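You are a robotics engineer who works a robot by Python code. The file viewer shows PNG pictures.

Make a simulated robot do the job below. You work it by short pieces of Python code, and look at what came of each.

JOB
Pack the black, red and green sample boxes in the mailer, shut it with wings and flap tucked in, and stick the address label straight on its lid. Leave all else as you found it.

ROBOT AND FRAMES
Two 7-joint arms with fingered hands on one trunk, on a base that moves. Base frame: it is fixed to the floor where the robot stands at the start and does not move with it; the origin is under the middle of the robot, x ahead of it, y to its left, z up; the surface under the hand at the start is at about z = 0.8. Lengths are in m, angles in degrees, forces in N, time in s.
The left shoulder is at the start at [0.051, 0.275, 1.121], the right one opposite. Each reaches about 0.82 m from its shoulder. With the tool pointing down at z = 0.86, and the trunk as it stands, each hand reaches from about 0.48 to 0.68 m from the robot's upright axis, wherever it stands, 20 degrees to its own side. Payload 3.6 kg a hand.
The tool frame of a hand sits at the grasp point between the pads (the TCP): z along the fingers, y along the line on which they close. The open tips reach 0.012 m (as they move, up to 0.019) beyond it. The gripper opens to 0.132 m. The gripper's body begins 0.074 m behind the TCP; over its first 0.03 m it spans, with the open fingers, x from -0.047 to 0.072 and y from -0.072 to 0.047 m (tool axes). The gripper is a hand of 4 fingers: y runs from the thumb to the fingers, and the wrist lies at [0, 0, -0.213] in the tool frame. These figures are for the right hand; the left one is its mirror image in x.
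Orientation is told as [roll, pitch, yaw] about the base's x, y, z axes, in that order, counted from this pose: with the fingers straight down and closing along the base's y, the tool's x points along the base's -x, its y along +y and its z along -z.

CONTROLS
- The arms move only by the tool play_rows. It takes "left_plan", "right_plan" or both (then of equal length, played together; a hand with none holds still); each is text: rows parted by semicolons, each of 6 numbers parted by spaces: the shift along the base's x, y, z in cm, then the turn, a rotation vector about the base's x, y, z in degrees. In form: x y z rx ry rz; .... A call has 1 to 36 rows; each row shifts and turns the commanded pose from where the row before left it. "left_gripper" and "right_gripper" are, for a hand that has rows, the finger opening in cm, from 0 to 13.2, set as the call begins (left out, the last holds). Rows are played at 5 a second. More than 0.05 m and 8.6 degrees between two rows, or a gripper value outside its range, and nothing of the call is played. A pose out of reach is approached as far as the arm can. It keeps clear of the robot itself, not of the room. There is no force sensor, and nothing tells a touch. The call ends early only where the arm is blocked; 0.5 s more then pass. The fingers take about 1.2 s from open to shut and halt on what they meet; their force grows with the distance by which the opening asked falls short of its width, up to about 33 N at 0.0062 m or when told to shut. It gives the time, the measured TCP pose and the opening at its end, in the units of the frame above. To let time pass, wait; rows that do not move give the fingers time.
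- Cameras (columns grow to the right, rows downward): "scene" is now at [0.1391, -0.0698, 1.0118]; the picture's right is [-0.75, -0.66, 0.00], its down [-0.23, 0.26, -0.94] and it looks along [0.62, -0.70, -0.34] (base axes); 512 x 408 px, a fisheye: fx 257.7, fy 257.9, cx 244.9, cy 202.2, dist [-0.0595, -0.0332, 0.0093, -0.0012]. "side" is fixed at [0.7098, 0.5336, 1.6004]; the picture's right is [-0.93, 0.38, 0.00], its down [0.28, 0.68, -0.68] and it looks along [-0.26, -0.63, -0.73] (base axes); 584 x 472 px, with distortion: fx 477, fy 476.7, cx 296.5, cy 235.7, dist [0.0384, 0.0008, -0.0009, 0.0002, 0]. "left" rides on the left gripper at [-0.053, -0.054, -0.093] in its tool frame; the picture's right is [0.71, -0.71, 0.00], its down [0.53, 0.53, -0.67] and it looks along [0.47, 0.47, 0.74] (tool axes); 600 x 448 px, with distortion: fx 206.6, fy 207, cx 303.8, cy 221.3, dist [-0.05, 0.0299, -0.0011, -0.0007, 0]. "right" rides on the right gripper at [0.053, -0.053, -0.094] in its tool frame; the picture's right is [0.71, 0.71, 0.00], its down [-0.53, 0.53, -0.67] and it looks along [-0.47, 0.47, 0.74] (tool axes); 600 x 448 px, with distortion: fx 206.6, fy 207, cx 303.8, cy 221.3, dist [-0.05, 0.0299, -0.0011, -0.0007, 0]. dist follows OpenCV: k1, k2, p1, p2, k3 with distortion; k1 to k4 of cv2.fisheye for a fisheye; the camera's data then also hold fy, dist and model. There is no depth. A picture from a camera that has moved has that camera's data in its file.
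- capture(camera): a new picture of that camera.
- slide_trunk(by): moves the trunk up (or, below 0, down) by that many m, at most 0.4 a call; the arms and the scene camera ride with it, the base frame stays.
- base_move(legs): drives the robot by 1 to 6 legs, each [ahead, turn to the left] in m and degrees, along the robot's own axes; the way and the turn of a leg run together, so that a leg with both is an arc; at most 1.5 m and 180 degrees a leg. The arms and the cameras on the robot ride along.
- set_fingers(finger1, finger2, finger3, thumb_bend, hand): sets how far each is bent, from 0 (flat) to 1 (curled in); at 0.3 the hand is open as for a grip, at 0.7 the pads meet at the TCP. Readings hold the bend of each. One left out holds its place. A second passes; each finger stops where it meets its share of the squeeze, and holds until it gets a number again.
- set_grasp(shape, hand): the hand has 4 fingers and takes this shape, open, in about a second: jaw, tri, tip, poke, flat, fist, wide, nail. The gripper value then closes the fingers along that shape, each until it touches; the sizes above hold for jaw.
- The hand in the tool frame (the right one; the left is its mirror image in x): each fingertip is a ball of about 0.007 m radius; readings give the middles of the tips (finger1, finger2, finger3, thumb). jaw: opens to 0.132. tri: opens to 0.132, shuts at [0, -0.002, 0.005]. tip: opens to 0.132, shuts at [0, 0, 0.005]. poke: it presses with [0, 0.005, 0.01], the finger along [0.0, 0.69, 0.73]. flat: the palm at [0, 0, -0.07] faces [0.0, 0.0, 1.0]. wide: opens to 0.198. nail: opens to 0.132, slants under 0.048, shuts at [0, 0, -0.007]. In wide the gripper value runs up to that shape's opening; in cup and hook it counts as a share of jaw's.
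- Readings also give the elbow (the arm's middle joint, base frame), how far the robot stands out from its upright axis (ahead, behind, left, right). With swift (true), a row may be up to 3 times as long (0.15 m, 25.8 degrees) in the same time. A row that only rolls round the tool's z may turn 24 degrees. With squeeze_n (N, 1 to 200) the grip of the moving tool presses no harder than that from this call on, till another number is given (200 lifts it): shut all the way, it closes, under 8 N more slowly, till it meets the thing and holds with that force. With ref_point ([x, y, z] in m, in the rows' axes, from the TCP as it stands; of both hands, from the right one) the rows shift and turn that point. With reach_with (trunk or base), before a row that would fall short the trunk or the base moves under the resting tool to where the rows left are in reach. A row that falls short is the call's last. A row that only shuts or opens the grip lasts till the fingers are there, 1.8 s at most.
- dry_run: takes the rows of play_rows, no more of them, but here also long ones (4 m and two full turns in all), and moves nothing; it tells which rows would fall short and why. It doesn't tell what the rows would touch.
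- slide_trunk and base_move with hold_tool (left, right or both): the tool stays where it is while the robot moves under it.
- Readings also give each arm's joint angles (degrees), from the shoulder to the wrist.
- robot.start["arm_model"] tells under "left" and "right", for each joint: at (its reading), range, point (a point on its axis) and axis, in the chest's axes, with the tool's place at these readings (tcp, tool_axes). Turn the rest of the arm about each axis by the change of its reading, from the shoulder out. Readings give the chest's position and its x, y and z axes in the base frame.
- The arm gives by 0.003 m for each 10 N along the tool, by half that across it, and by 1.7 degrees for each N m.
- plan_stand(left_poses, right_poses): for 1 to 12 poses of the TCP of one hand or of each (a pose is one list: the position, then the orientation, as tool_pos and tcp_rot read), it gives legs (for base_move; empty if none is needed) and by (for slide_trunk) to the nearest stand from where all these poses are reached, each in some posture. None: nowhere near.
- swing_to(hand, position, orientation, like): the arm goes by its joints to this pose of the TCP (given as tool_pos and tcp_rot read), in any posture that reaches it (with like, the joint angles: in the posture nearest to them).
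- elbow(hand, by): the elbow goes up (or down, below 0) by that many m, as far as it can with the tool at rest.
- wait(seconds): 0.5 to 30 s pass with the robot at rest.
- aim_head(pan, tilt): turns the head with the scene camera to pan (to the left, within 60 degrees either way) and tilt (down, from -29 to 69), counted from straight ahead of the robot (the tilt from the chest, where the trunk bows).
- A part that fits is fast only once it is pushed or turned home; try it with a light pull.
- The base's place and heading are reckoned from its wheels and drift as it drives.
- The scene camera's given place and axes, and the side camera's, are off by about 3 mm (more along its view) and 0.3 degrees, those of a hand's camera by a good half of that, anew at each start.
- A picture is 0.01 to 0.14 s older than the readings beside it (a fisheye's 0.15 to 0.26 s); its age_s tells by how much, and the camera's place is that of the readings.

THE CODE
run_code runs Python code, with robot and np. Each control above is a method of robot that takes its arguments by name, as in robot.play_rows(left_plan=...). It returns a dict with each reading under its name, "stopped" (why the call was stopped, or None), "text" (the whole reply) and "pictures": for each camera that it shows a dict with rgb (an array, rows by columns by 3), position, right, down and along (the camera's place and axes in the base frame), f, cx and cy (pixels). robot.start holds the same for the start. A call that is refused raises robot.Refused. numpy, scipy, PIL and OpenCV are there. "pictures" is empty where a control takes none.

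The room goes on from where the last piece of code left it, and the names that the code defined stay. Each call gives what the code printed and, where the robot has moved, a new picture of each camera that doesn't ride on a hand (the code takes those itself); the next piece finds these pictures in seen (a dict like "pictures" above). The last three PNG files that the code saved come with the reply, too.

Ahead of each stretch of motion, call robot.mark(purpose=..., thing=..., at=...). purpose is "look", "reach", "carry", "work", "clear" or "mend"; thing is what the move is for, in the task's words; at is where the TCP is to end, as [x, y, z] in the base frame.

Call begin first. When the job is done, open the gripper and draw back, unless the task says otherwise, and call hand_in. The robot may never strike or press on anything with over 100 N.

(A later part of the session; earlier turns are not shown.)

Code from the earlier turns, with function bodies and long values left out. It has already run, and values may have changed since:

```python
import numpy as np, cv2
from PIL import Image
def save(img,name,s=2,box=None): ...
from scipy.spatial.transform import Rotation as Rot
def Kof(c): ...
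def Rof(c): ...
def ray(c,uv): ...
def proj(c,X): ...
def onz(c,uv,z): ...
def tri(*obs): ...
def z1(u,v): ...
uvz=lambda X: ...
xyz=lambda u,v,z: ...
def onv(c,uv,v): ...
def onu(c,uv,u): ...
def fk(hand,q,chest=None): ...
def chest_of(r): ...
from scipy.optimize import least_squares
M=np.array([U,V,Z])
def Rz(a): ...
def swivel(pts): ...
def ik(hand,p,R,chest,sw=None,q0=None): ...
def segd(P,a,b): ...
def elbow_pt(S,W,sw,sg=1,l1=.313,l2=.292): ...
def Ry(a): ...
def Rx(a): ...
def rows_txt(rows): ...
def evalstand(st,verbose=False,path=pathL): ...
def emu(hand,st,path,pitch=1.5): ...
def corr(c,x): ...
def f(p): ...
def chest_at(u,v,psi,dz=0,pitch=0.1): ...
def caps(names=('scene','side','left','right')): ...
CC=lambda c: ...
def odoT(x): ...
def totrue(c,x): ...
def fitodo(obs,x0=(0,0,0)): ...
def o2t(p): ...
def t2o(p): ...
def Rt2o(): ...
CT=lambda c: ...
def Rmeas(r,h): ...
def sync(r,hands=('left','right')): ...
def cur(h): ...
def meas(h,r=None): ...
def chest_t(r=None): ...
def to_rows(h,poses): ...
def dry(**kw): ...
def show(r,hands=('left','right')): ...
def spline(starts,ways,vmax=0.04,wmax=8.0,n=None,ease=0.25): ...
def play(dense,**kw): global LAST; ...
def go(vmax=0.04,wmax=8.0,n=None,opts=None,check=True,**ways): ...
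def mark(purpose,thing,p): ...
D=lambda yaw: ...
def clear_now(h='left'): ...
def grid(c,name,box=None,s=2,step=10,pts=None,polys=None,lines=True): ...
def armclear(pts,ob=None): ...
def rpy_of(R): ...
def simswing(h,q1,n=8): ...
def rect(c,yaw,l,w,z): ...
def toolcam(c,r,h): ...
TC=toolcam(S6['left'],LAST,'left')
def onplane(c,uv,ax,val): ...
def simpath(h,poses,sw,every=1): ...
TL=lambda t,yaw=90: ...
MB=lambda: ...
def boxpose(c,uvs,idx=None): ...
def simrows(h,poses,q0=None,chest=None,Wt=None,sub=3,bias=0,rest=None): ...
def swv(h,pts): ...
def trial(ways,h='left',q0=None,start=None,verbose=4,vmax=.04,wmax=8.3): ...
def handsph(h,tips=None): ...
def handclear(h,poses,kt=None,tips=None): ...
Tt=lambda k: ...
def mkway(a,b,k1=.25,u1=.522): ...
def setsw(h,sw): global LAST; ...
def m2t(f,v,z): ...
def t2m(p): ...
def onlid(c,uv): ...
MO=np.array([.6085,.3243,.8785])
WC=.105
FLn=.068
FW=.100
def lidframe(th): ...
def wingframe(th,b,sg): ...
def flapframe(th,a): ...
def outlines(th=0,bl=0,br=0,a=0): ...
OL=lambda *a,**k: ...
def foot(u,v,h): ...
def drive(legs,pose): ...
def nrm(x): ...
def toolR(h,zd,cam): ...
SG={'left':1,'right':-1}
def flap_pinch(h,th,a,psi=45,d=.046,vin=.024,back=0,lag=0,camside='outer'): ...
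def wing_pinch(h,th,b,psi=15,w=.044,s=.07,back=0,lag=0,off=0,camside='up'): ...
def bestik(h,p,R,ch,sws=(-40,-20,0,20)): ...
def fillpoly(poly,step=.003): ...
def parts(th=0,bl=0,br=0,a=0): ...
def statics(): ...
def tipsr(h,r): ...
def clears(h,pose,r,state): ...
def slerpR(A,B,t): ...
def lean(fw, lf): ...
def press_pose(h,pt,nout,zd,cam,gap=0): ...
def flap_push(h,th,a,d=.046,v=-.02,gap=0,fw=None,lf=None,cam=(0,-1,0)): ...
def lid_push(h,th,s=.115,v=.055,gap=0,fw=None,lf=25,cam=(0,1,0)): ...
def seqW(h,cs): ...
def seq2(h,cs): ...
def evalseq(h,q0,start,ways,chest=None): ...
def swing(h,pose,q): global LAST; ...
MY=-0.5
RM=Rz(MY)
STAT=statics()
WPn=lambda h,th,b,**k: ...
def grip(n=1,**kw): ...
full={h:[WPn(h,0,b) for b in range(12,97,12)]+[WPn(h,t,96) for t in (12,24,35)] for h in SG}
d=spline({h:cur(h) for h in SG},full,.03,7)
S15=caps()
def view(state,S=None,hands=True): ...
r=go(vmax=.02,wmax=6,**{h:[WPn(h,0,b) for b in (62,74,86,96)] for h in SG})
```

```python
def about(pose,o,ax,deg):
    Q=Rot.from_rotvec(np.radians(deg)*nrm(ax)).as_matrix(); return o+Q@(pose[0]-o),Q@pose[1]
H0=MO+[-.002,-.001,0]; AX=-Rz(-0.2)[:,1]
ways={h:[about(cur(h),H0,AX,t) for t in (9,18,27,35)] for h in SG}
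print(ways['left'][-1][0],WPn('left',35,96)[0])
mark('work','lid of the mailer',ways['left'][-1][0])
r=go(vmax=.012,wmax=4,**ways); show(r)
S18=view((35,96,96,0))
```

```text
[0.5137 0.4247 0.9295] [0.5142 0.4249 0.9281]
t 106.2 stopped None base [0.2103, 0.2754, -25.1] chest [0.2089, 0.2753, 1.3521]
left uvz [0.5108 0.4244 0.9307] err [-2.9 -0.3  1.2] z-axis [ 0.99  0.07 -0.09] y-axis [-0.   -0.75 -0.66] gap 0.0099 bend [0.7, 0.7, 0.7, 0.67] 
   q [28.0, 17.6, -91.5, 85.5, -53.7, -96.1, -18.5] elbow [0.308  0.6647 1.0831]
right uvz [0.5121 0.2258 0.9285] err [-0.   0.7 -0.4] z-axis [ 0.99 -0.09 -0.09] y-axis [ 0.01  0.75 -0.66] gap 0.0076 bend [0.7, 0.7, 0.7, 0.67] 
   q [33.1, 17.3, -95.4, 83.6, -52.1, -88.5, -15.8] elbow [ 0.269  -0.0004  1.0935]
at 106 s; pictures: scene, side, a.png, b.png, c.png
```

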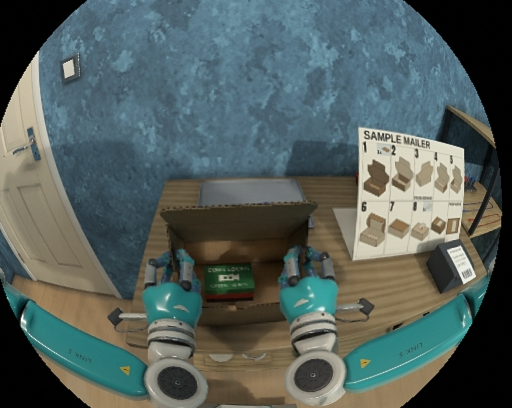

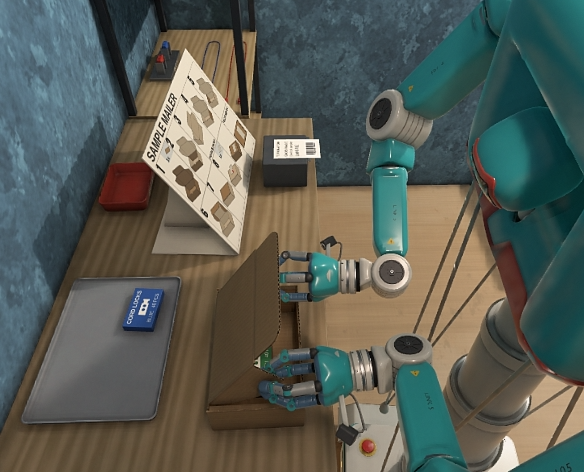

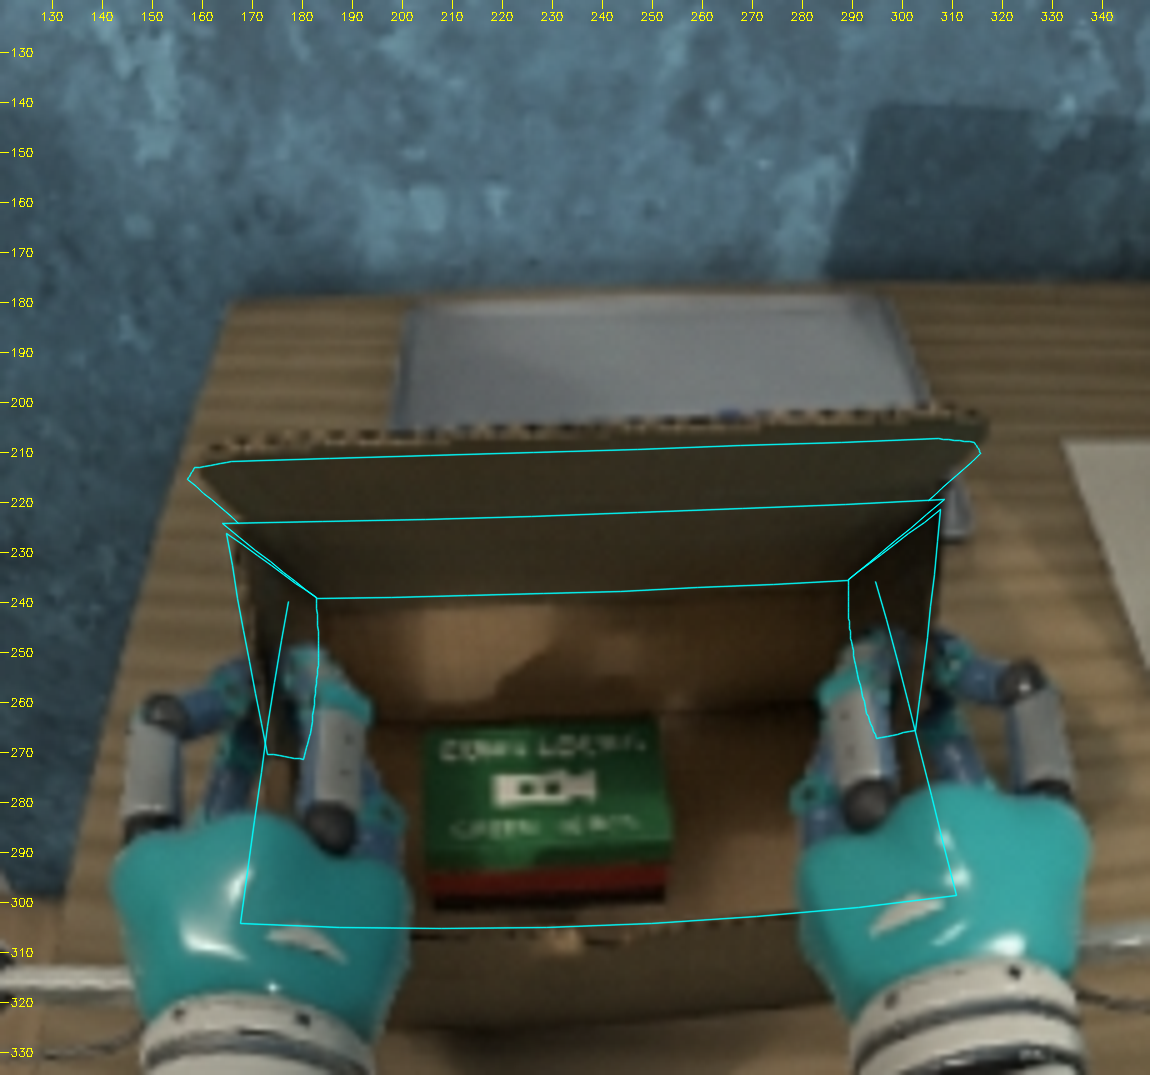

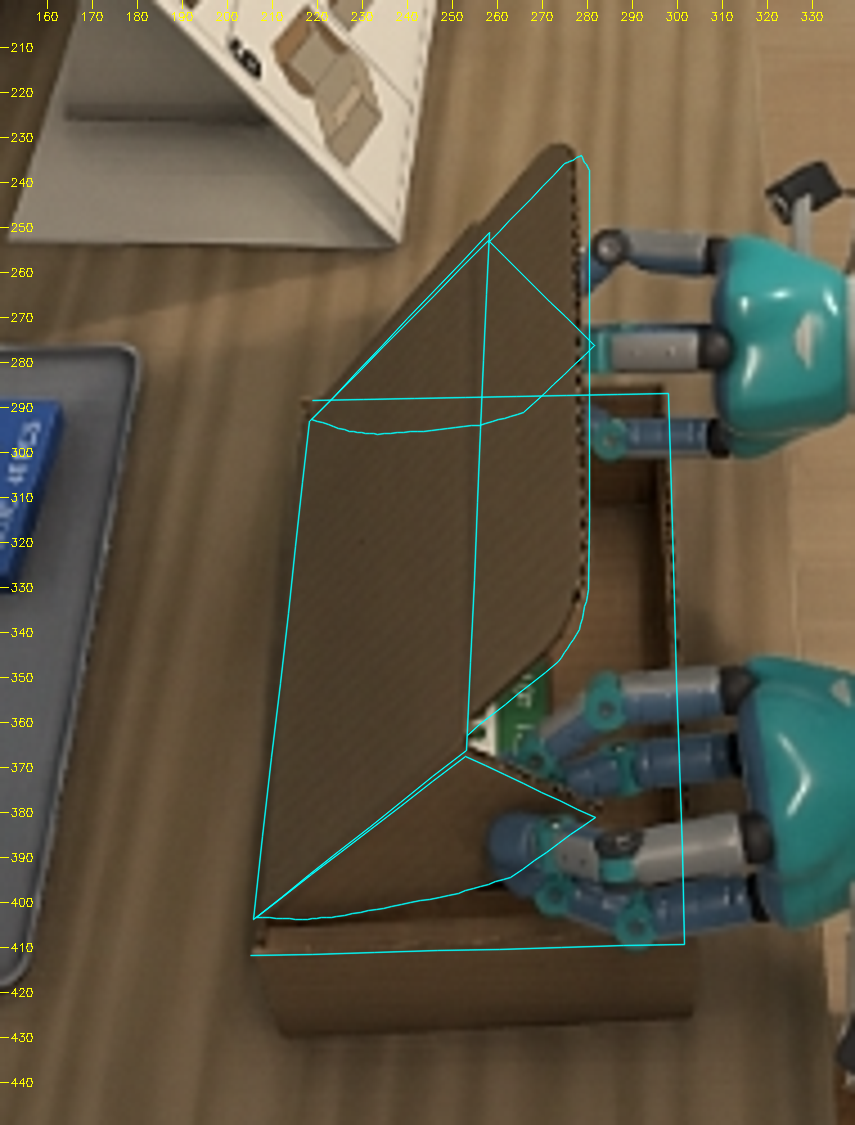

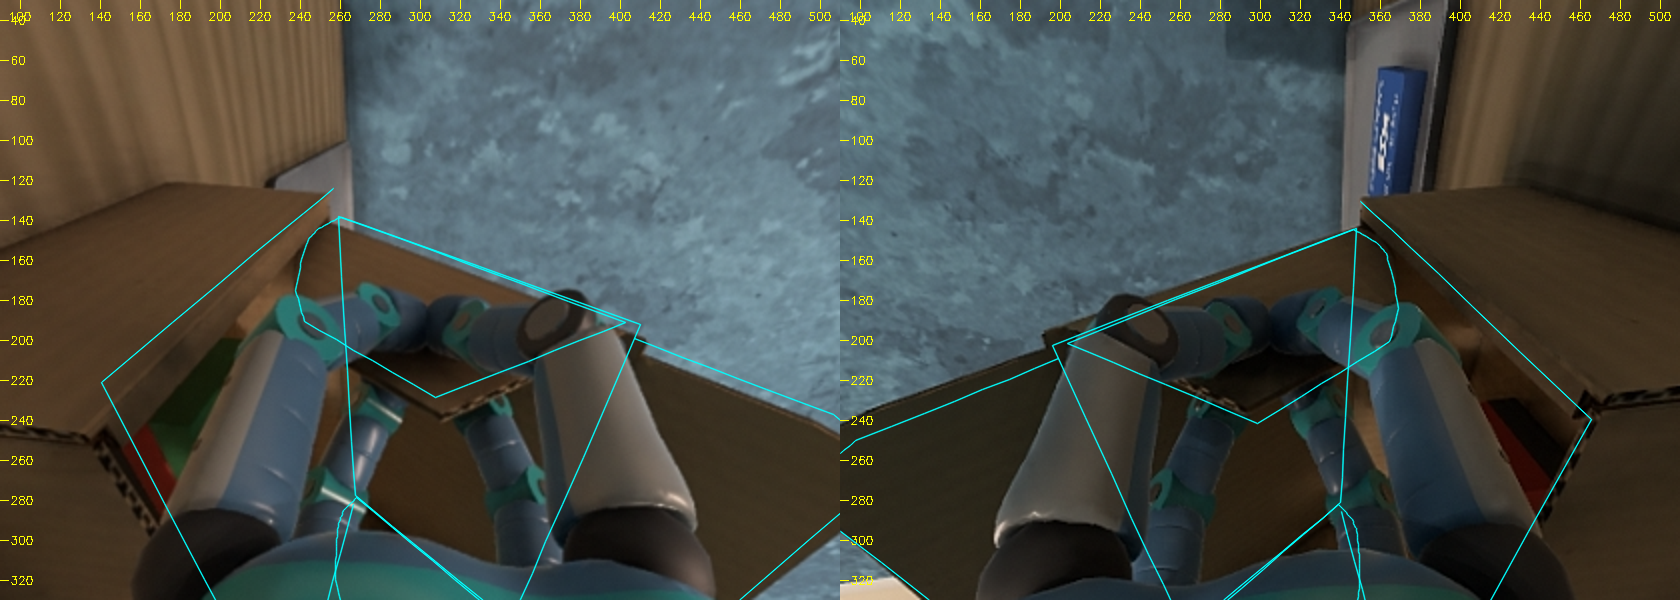

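```python
def feat(name,th,bl,br,a):
    o,v,d,_=flapframe(th,a); s,n,_=lidframe(th)
    rim={'FLt':(.148,.117,-.0015),'FRt':(.148,-.117,-.0015),'BLt':(-.0015,.117,-.0015),'BRt':(-.0015,-.117,-.0015),'FLb':(.148,.117,-.078),'FRb':(.148,-.117,-.078),'BLb':(-.0015,.117,-.078),'BRb':(-.0015,-.117,-.078)}
    if name in rim: return np.array([m2t(*rim[name])])
    if '-' in name: return np.array([m2t(*rim[k]) for k in name.split('-')])
    if name=='flapedge': return np.array([o+FLn*d-FW*v,o+FLn*d+FW*v])
    if name=='crease': return np.array([o-WC*v,o+WC*v])
    if name=='lidL': return np.array([MO+WC*v,o+WC*v])
    if name=='lidR': return np.array([MO-WC*v,o-WC*v])
    if name=='cornerL': return np.array([o+WC*v])
    if name=='cornerR': return np.array([o-WC*v])
    if name in('WL','WR'):
        oo,s,w,_=wingframe(th,bl if name=='WL' else br,1 if name=='WL' else -1); return np.array([oo+.066*w+.1135*s])
def setM(u,v,yaw):
    global MO,MY,RM
    MO=np.array([u,v,.8785]); MY=yaw; RM=Rz(yaw)
def fitM(obs,state,sig=(.01,.01,3,10,10,10,15)):
    global STAT
    x0=np.array([MO[0],MO[1],MY,*state],float); sig=np.array(sig,float); obs=[(CT(c),n,np.array(uv,float)) for c,n,uv in obs]
    def f(x):
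        setM(*x[:3]); r=[]
        for c,n,uv in obs:
            Pq=feat(n,*x[3:])
            if len(Pq)==1: r+=list(proj(c,Pq@M)[0]-uv)
            else:
                q=proj(c,np.linspace(Pq[0],Pq[1],40)@M); i=min(np.argmin(np.linalg.norm(q-uv,axis=1)),38); t=nrm(q[i+1]-q[i]); e=uv-q[i]; r.append(t[0]*e[1]-t[1]*e[0])
        return np.r_[r,(x-x0)/sig]
    s=least_squares(f,x0,x_scale=sig,loss='soft_l1'); setM(*s.x[:3]); STAT=statics()
    print('pose',s.x[:3].round(4),'th,bl,br,a',s.x[3:].round(1),'res',s.fun[:-7].round(1)); return tuple(s.x[3:])
S=S18
ST=fitM([(S['side'],'FRt',(297.7,285)),(S['side'],'BLb',(212,430)),(S['side'],'FLb',(304,425.5)),(S['side'],'flapedge',(277.5,260)),(S['side'],'flapedge',(278.5,320)),(S['scene'],'flapedge',(190,207.3)),(S['scene'],'flapedge',(280,203)),
 (S['right'],'FRt',(467,225)),(S['right'],'BRt',(349.5,129)),(S['left'],'BLt',(255.5,126.5)),(S['left'],'FLt',(120,243)),(S['left'],'WL',(311,238)),(S['right'],'WR',(294,236.5)),(S['side'],'cornerR',(256,248.5)),(S['side'],'cornerL',(254,365))],(34,96,96,0))
```

```text
pose [0.6064 0.324  1.2902] th,bl,br,a [34.  94.6 98.2 -2.7] res [-0.7 -0.2  2.3  1.   0.9  0.2 -0.4  0.6  0.1 -0.3  0.6  0.1 -0.5  0.2 -0.5 -1.2 14.1 -0.2 -0.3 -0.  -0.8  0.   0.2  1.   1.5 -1.3]
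at 106 s; pictures: none, as the robot has not moved
```

```python
def handhand(pl,rl,pr,rr):
    A=handsph('left',tipsr('left',rl)); B=handsph('right',tipsr('right',rr)); a=A[:,:3]@pl[1].T+pl[0]; b=B[:,:3]@pr[1].T+pr[0]
    return int(1000*(np.linalg.norm(a[:,None]-b[None],axis=2)-A[:,3][:,None]-B[:,3][None]).min())
c=CT(S18['left']); print('knuckles closed',[onplane(TC,uv,ax,-.008).round(4) for uv,ax in [((362,189),0),((321,188),0),((246,192),1),((280,181),1)]])
H0=MO.copy(); AX=-RM[:,1]
low={h:about(cur(h),H0,AX,4) for h in SG}; TH=38
print(clears('left',low['left'],.008,(TH,95,97,0)),clears('right',low['right'],.02,(TH,95,97,0)))
bk=lambda pose,d:(pose[0]-pose[1][:,2]*d,pose[1])
out=bk(low['right'],.045); cam=(0,-1,0); pre=flap_push('right',TH,-2,gap=.015,cam=cam)
wayR=[out,(m2t(.15,-.165,.105),slerpR(out[1],pre[1],.3)),(m2t(.105,-.145,.19),slerpR(out[1],pre[1],.72)),(m2t(.092,-.07,.19),slerpR(out[1],pre[1],.93)),pre]
d=spline({'right':low['right']},{'right':wayR},.04,8.3)['right']
for p in d: print(t2m(p[0]).round(3),clears('right',p,.02,(TH,95,90,-2)),handhand(low['left'],.008,p,.02))
for a in (0,24,48,66,75): p=flap_push('right',TH,a,cam=cam); print(a,clears('right',p,.0075,(TH,95,90,a)),handhand(low['left'],.008,p,.0075),'L',clears('left',low['left'],.008,(TH,95,90,a))['flap'])
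trial([low['right']]+wayR+[flap_push('right',TH,a,cam=cam) for a in (0,24,48,70)],h='right',verbose=4)
```

```text
knuckles closed [array([-0.008 , -0.0372, -0.0318]), array([-0.008 , -0.0192, -0.0116]), array([-0.0369, -0.008 , -0.0335]), array([-0.0238, -0.008 , -0.0107])]
{'lid': 29, 'wl': -5, 'wr': 158, 'flap': 43, 'walls': 10, 'card': 348, 'table': 80} {'lid': 28, 'wl': 148, 'wr': 3, 'flap': 40, 'walls': 2, 'card': 179, 'table': 76}
[ 0.112 -0.095  0.044] {'lid': 38, 'wl': 148, 'wr': -5, 'flap': 46, 'walls': 4, 'card': 187, 'table': 76} 70
[ 0.143 -0.092  0.044] {'lid': 61, 'wl': 154, 'wr': 10, 'flap': 62, 'walls': 17, 'card': 206, 'table': 77} 73
[ 0.146 -0.1    0.05 ] {'lid': 60, 'wl': 162, 'wr': 16, 'flap': 60, 'walls': 25, 'card': 205, 'table': 87} 89
[ 0.148 -0.124  0.065] {'lid': 52, 'wl': 185, 'wr': 15, 'flap': 53, 'walls': 45, 'card': 198, 'table': 108} 127
[ 0.149 -0.15   0.084] {'lid': 53, 'wl': 213, 'wr': 36, 'flap': 47, 'walls': 66, 'card': 194, 'table': 134} 161
[ 0.15  -0.165  0.102] {'lid': 60, 'wl': 232, 'wr': 55, 'flap': 46, 'walls': 89, 'card': 195, 'table': 156} 178
[ 0.148 -0.165  0.119] {'lid': 60, 'wl': 239, 'wr': 61, 'flap': 43, 'walls': 105, 'card': 199, 'table': 173} 184
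[ 0.141 -0.163  0.139] {'lid': 60, 'wl': 245, 'wr': 63, 'flap': 40, 'walls': 125, 'card': 202, 'table': 194} 193
[ 0.131 -0.16   0.159] {'lid': 64, 'wl': 247, 'wr': 68, 'flap': 39, 'walls': 145, 'card': 203, 'table': 214} 203
[ 0.12  -0.156  0.176] {'lid': 69, 'wl': 246, 'wr': 72, 'flap': 34, 'walls': 163, 'card': 203, 'table': 232} 213
[ 0.11  -0.15   0.187] {'lid': 73, 'wl': 243, 'wr': 77, 'flap': 33, 'walls': 174, 'card': 202, 'table': 245} 214
[ 0.104 -0.143  0.19 ] {'lid': 73, 'wl': 237, 'wr': 77, 'flap': 31, 'walls': 177, 'card': 197, 'table': 250} 210
[ 0.099 -0.121  0.19 ] {'lid': 67, 'wl': 217, 'wr': 71, 'flap': 21, 'walls': 176, 'card': 195, 'table': 251} 193
[ 0.094 -0.089  0.19 ] {'lid': 59, 'wl': 188, 'wr': 64, 'flap': 16, 'walls': 174, 'card': 204, 'table': 250} 169
[ 0.091 -0.057  0.187] {'lid': 55, 'wl': 156, 'wr': 68, 'flap': 16, 'walls': 174, 'card': 209, 'table': 246} 145
[ 0.089 -0.03   0.173] {'lid': 40, 'wl': 125, 'wr': 73, 'flap': 9, 'walls': 167, 'card': 209, 'table': 230} 117
[ 0.088 -0.02   0.167] {'lid': 35, 'wl': 114, 'wr': 76, 'flap': 7, 'walls': 162, 'card': 210, 'table': 225} 108
0 {'lid': 31, 'wl': 118, 'wr': 74, 'flap': -1, 'walls': 151, 'card': 216, 'table': 220} 102 L 43
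24 {'lid': 31, 'wl': 118, 'wr': 67, 'flap': -1, 'walls': 137, 'card': 232, 'table': 210} 92 L 41
48 {'lid': 30, 'wl': 116, 'wr': 58, 'flap': -1, 'walls': 117, 'card': 239, 'table': 194} 82 L 27
66 {'lid': 27, 'wl': 114, 'wr': 52, 'flap': -1, 'walls': 102, 'card': 241, 'table': 178} 75 L 10
75 {'lid': 26, 'wl': 112, 'wr': 51, 'flap': -1, 'walls': 94, 'card': 242, 'table': 171} 73 L 0
rows 22 min clear 0.251 at 16, max err 0.000, joint margin 12 end [ 61.  31. -80. 106.  59. -62. -53.] -9
    [0.511 0.225 0.925] [ 32.  16. -96.  80. -54. -89. -13.] -27 c0.317
    [0.461 0.188 0.949] [ 32.  32. -96. 109. -43. -88. -23.] -26 c0.362
    [0.471 0.158 1.02 ] [ 47.  49. -82. 132.  10. -79. -35.] -8 c0.366
    [0.506 0.178 1.068] [ 64.  50. -71. 115.  69. -70. -58.] -3 c0.298
    [0.518 0.3   1.05 ] [ 70.  23. -70.  75.  96. -80. -76.] -10 c0.251
    [0.472 0.301 0.995] [ 62.  31. -79. 105.  62. -62. -55.] -9 c0.305
at 106 s; pictures: none, as the robot has not moved
```

```python
low={h:[about(cur(h),H0,AX,4.5)] for h in SG}; TH=38.5
r=go(n=2,**low)
out=bk(cur('right'),.045)
mark('clear','right wing of the mailer',out[0])
r=grip(right_gripper=2.2)
r=go(vmax=.02,right=[out]); show(r)
S19=view((TH,95,89,-2))
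```

```text
t 109.9 stopped None base [0.2103, 0.2754, -25.1] chest [0.209, 0.2754, 1.3523]
left uvz [0.5087 0.4244 0.9232] err [-1.3 -0.2  0.9] z-axis [ 1.    0.07 -0.01] y-axis [ 0.05 -0.75 -0.66] gap 0.01 bend [0.7, 0.7, 0.7, 0.67] 
   q [27.2, 15.2, -93.2, 79.1, -58.0, -97.0, -14.6] elbow [0.3005 0.6573 1.0792]
right uvz [0.4651 0.2293 0.9237] err [1.4 0.3 2. ] z-axis [ 1.   -0.09 -0.01] y-axis [ 0.06  0.75 -0.66] gap 0.0233 bend [0.63, 0.64, 0.63, 0.63] 
   q [28.9, 15.6, -100.1, 82.3, -59.2, -95.2, -13.5] elbow [0.2448 0.0064 1.0791]
at 110 s; pictures: scene, side, a.png, b.png, c.png
```

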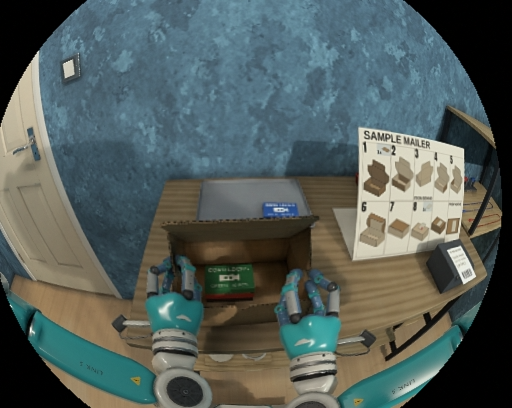

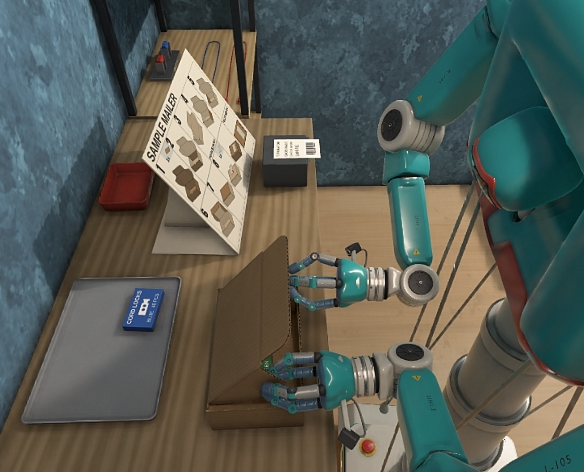

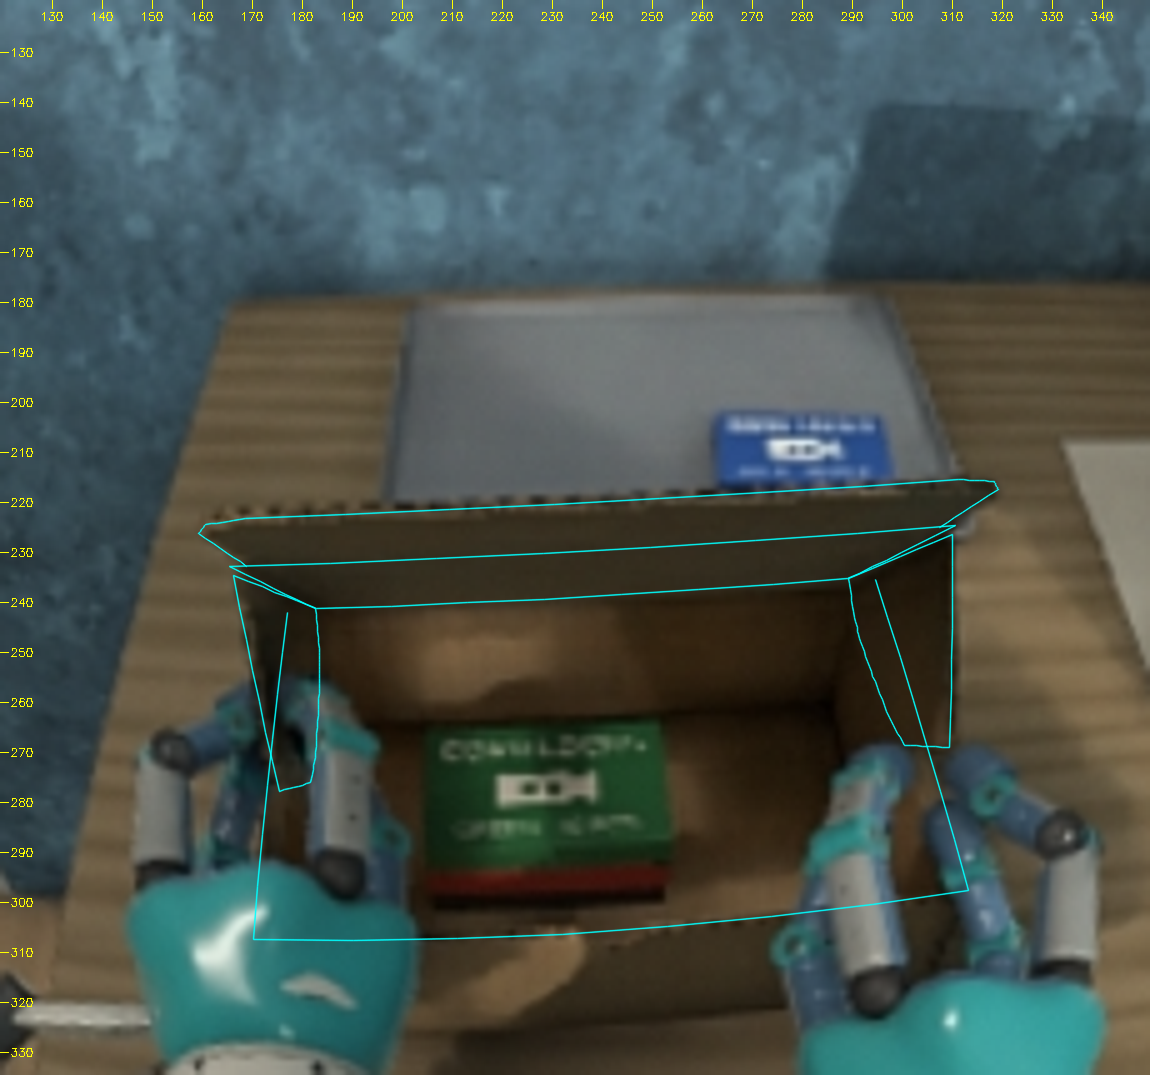

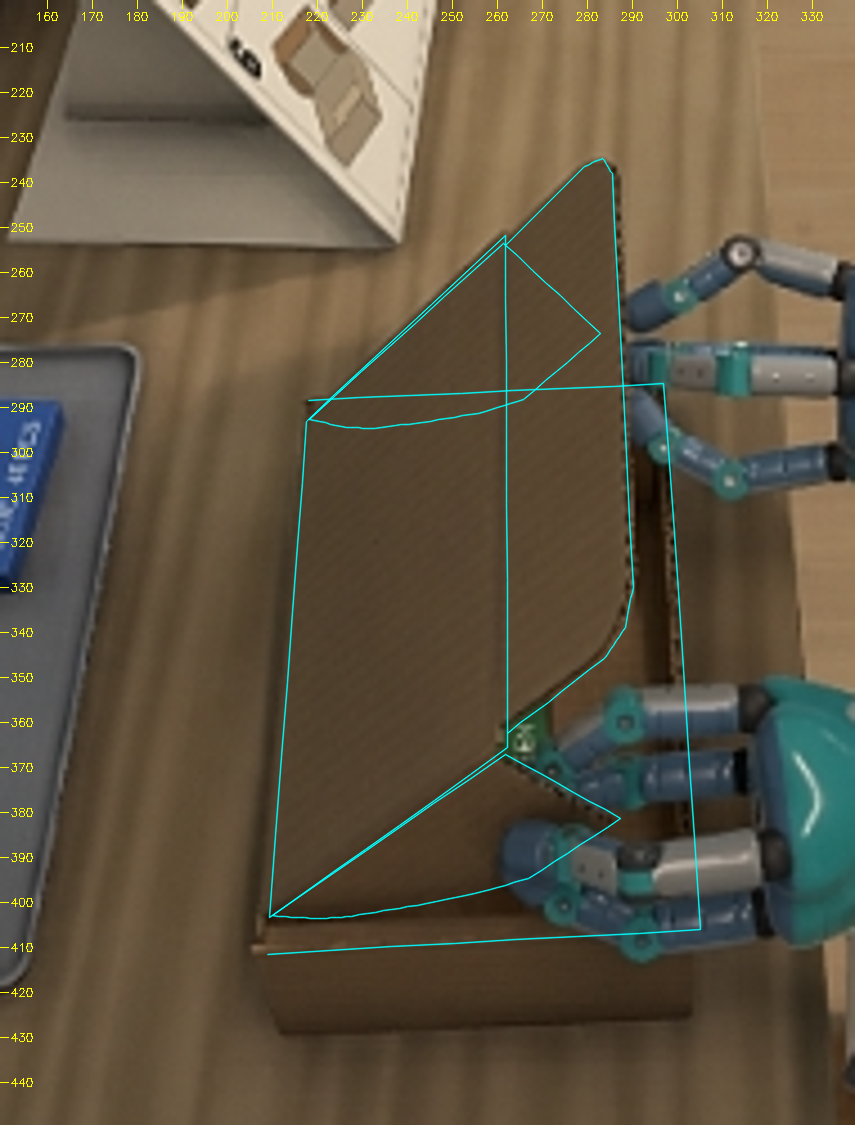

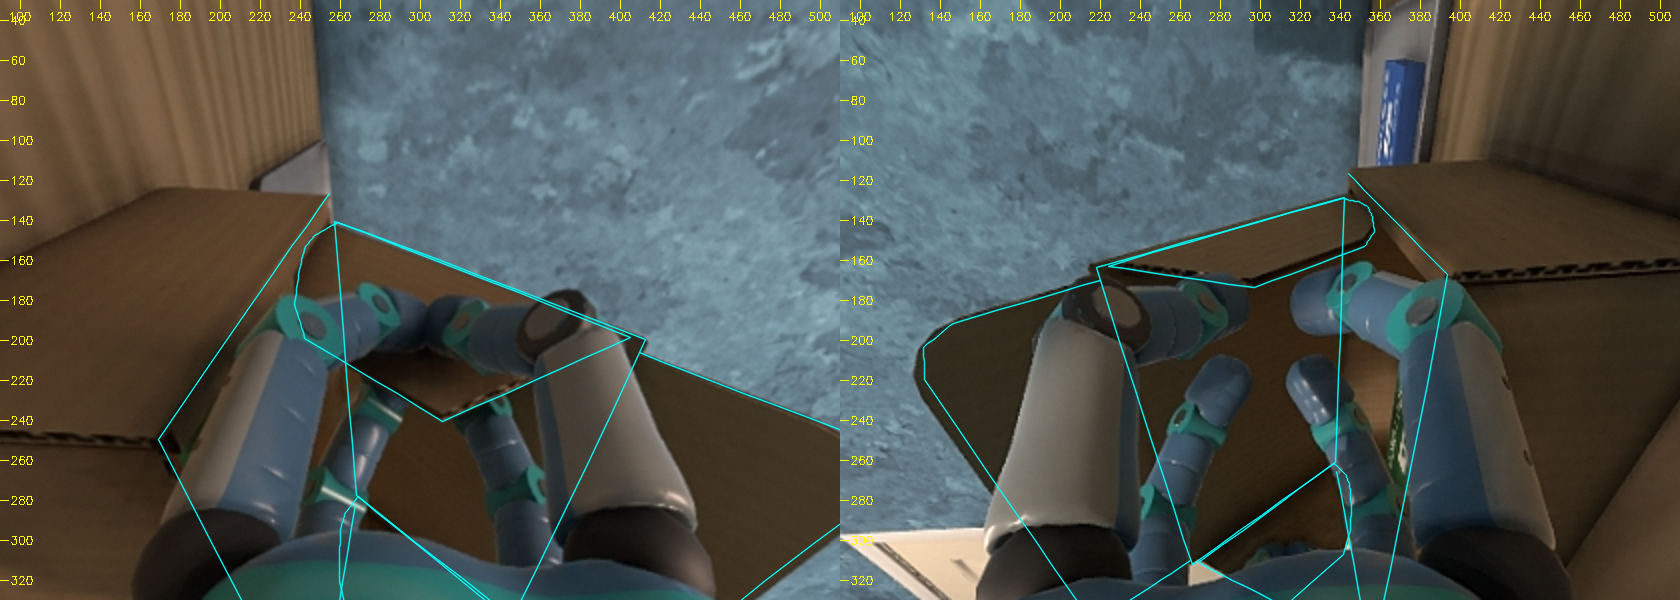

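```python
pre=flap_push('right',TH,-2,gap=.015,cam=cam); o_=cur('right')
wayR=[(m2t(.152,-.16,.10),slerpR(o_[1],pre[1],.3)),(m2t(.105,-.145,.19),slerpR(o_[1],pre[1],.72)),(m2t(.092,-.07,.19),slerpR(o_[1],pre[1],.93)),pre]
mark('reach','flap of the mailer',pre[0])
r=go(wmax=8.3,right=wayR,opts=dict(right_gripper=0.2)); show(r,['right']); print(r['right_fingertips'])
mark('work','flap of the mailer',flap_push('right',TH,70,cam=cam)[0])
r=go(vmax=.012,wmax=5,right=[flap_push('right',TH,a,cam=cam) for a in (0,12,24,38)]); show(r)
S20=view((TH,95,87,38))
```

```text
t 113.6 stopped None base [0.2103, 0.2754, -25.1] chest [0.2091, 0.2764, 1.3541]
right uvz [0.5168 0.302  1.0466] err [-0.2 -0.   1.5] z-axis [-0.3   0.29 -0.91] y-axis [-0.61  0.68  0.41] gap 0.0 bend [0.7, 0.7, 0.7, 0.7] 
   q [69.6, 21.7, -69.6, 74.3, 96.5, -80.8, -76.4] elbow [0.4074 0.0141 1.2758]
[[0.0068, 0.0, 0.007], [-0.0006, 0.0052, 0.0053], [-0.0063, -0.0006, 0.0059], [0.0003, -0.0049, 0.0066]]
t 115.3 stopped None base [0.2103, 0.2754, -25.1] chest [0.2101, 0.2757, 1.3498]
left uvz [0.5089 0.4237 0.9234] err [-1.  -0.9  1.1] z-axis [ 1.    0.07 -0.01] y-axis [ 0.05 -0.75 -0.66] gap 0.01 bend [0.7, 0.7, 0.7, 0.67] 
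   q [27.2, 15.3, -93.3, 79.2, -58.0, -97.0, -14.7] elbow [0.3004 0.6536 1.0779]
right uvz [0.4792 0.3029 1.018 ] err [1.4 1.8 2.7] z-axis [-0.06  0.33 -0.94] y-axis [-0.69  0.67  0.28] gap 0.0 bend [0.7, 0.7, 0.7, 0.7] 
   q [65.6, 29.8, -75.4, 98.1, 78.9, -66.9, -61.7] elbow [ 0.3918 -0.0364  1.2598]
at 115 s; pictures: scene, side, a.png, b.png, c.png
```

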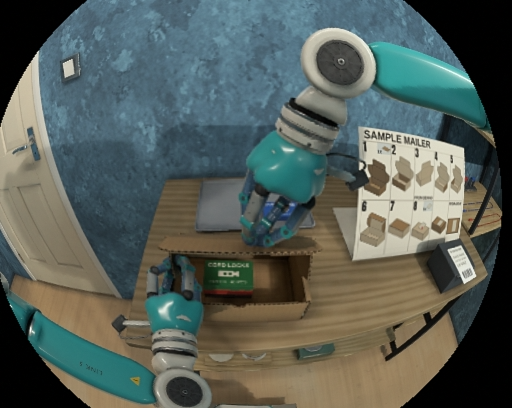

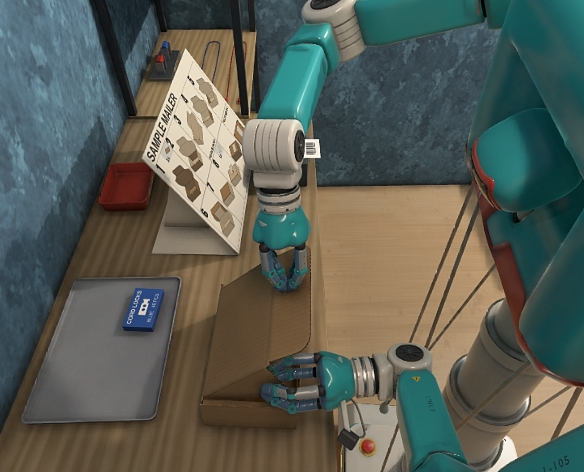

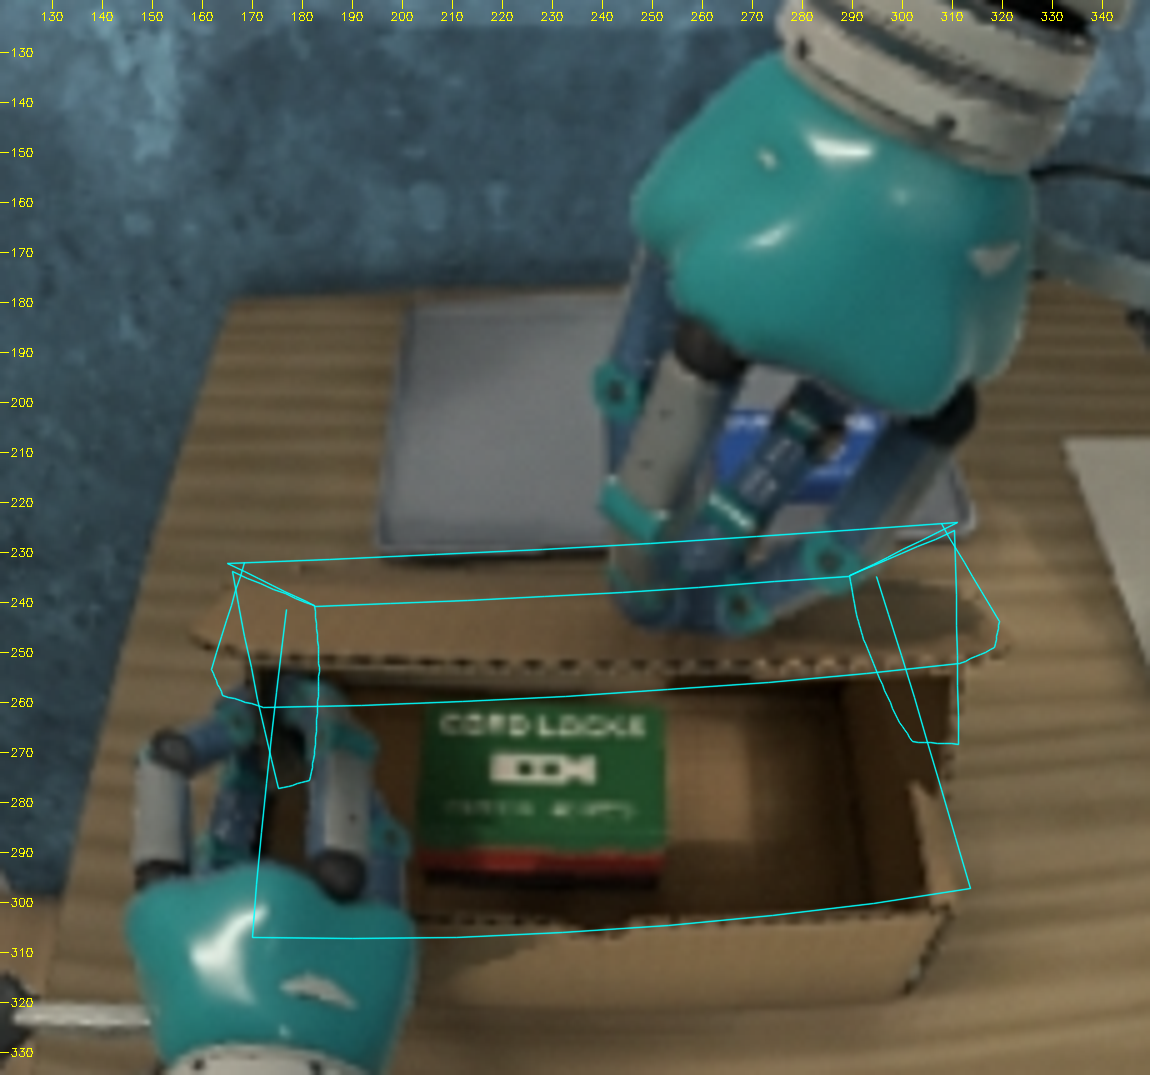

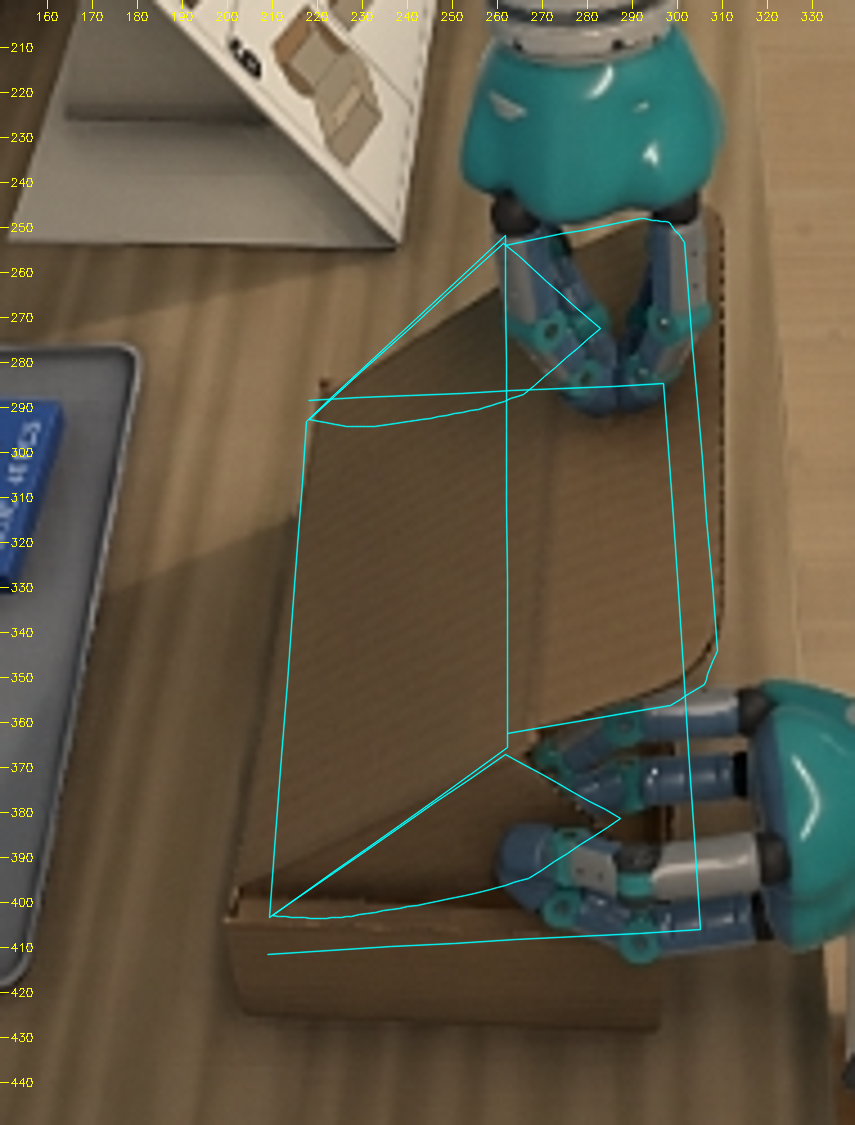

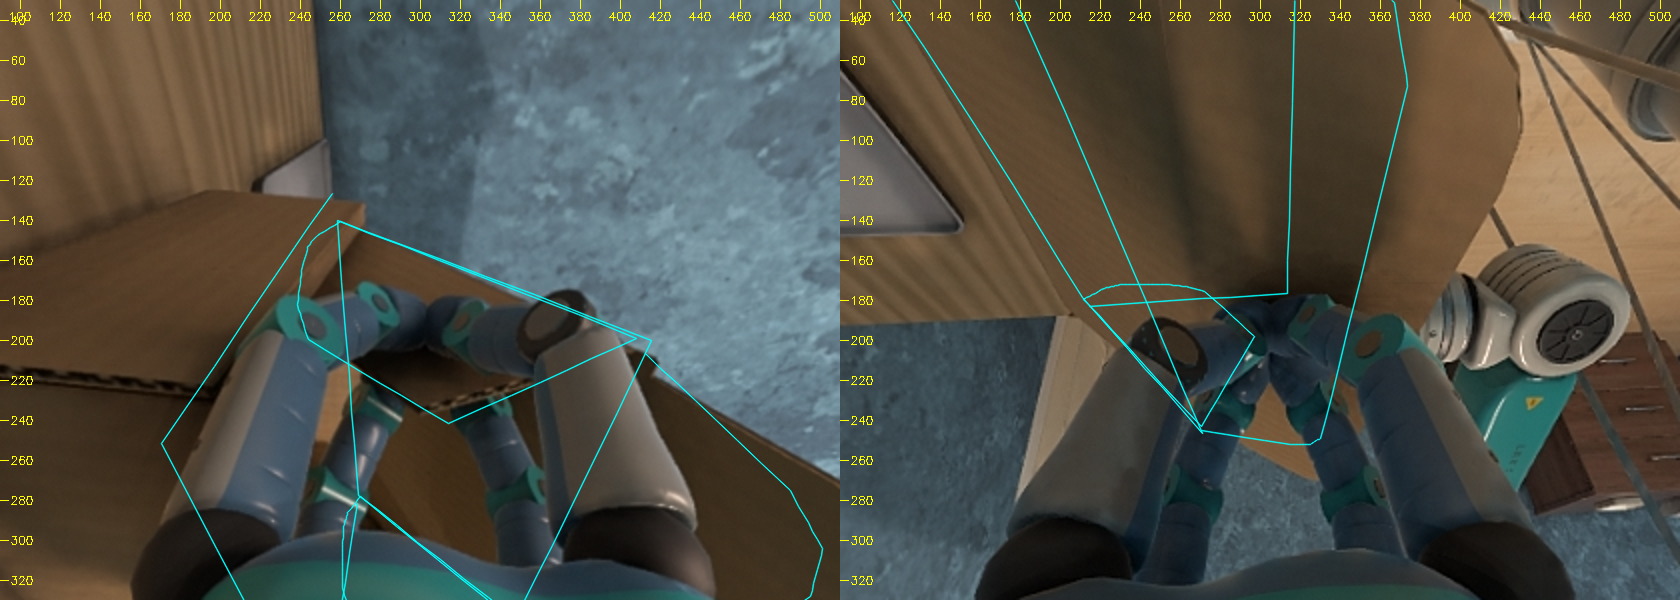

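```python
p,R=cur('right'); up=flap_push('right',TH,8,d=.06,gap=.016,cam=cam)
print(t2m(p),t2m(up[0]))
mark('mend','flap of the mailer',up[0])
r=go(vmax=.01,wmax=4,right=[(up[0],R)]); show(r)
S21=view((TH,95,87,0))
```

```text
[ 0.1291 -0.02    0.1368] [ 0.1091 -0.02    0.1758]
t 118.0 stopped None base [0.2103, 0.2754, -25.1] chest [0.2099, 0.2758, 1.3498]
left uvz [0.5089 0.4247 0.9232] err [-1.1  0.1  0.9] z-axis [ 1.    0.07 -0.01] y-axis [ 0.05 -0.75 -0.66] gap 0.0095 bend [0.7, 0.7, 0.7, 0.67] 
   q [27.3, 15.4, -93.1, 79.6, -57.8, -97.0, -14.9] elbow [0.3013 0.6568 1.0776]
right uvz [0.4975 0.3017 1.0548] err [-0.4  0.1  0.5] z-axis [-0.06  0.33 -0.94] y-axis [-0.69  0.67  0.27] gap 0.0 bend [0.7, 0.7, 0.7, 0.7] 
   q [69.1, 30.2, -72.3, 96.4, 83.5, -70.2, -63.5] elbow [ 0.3945 -0.0322  1.2806]
at 118 s; pictures: scene, side, a.png, b.png, c.png
```

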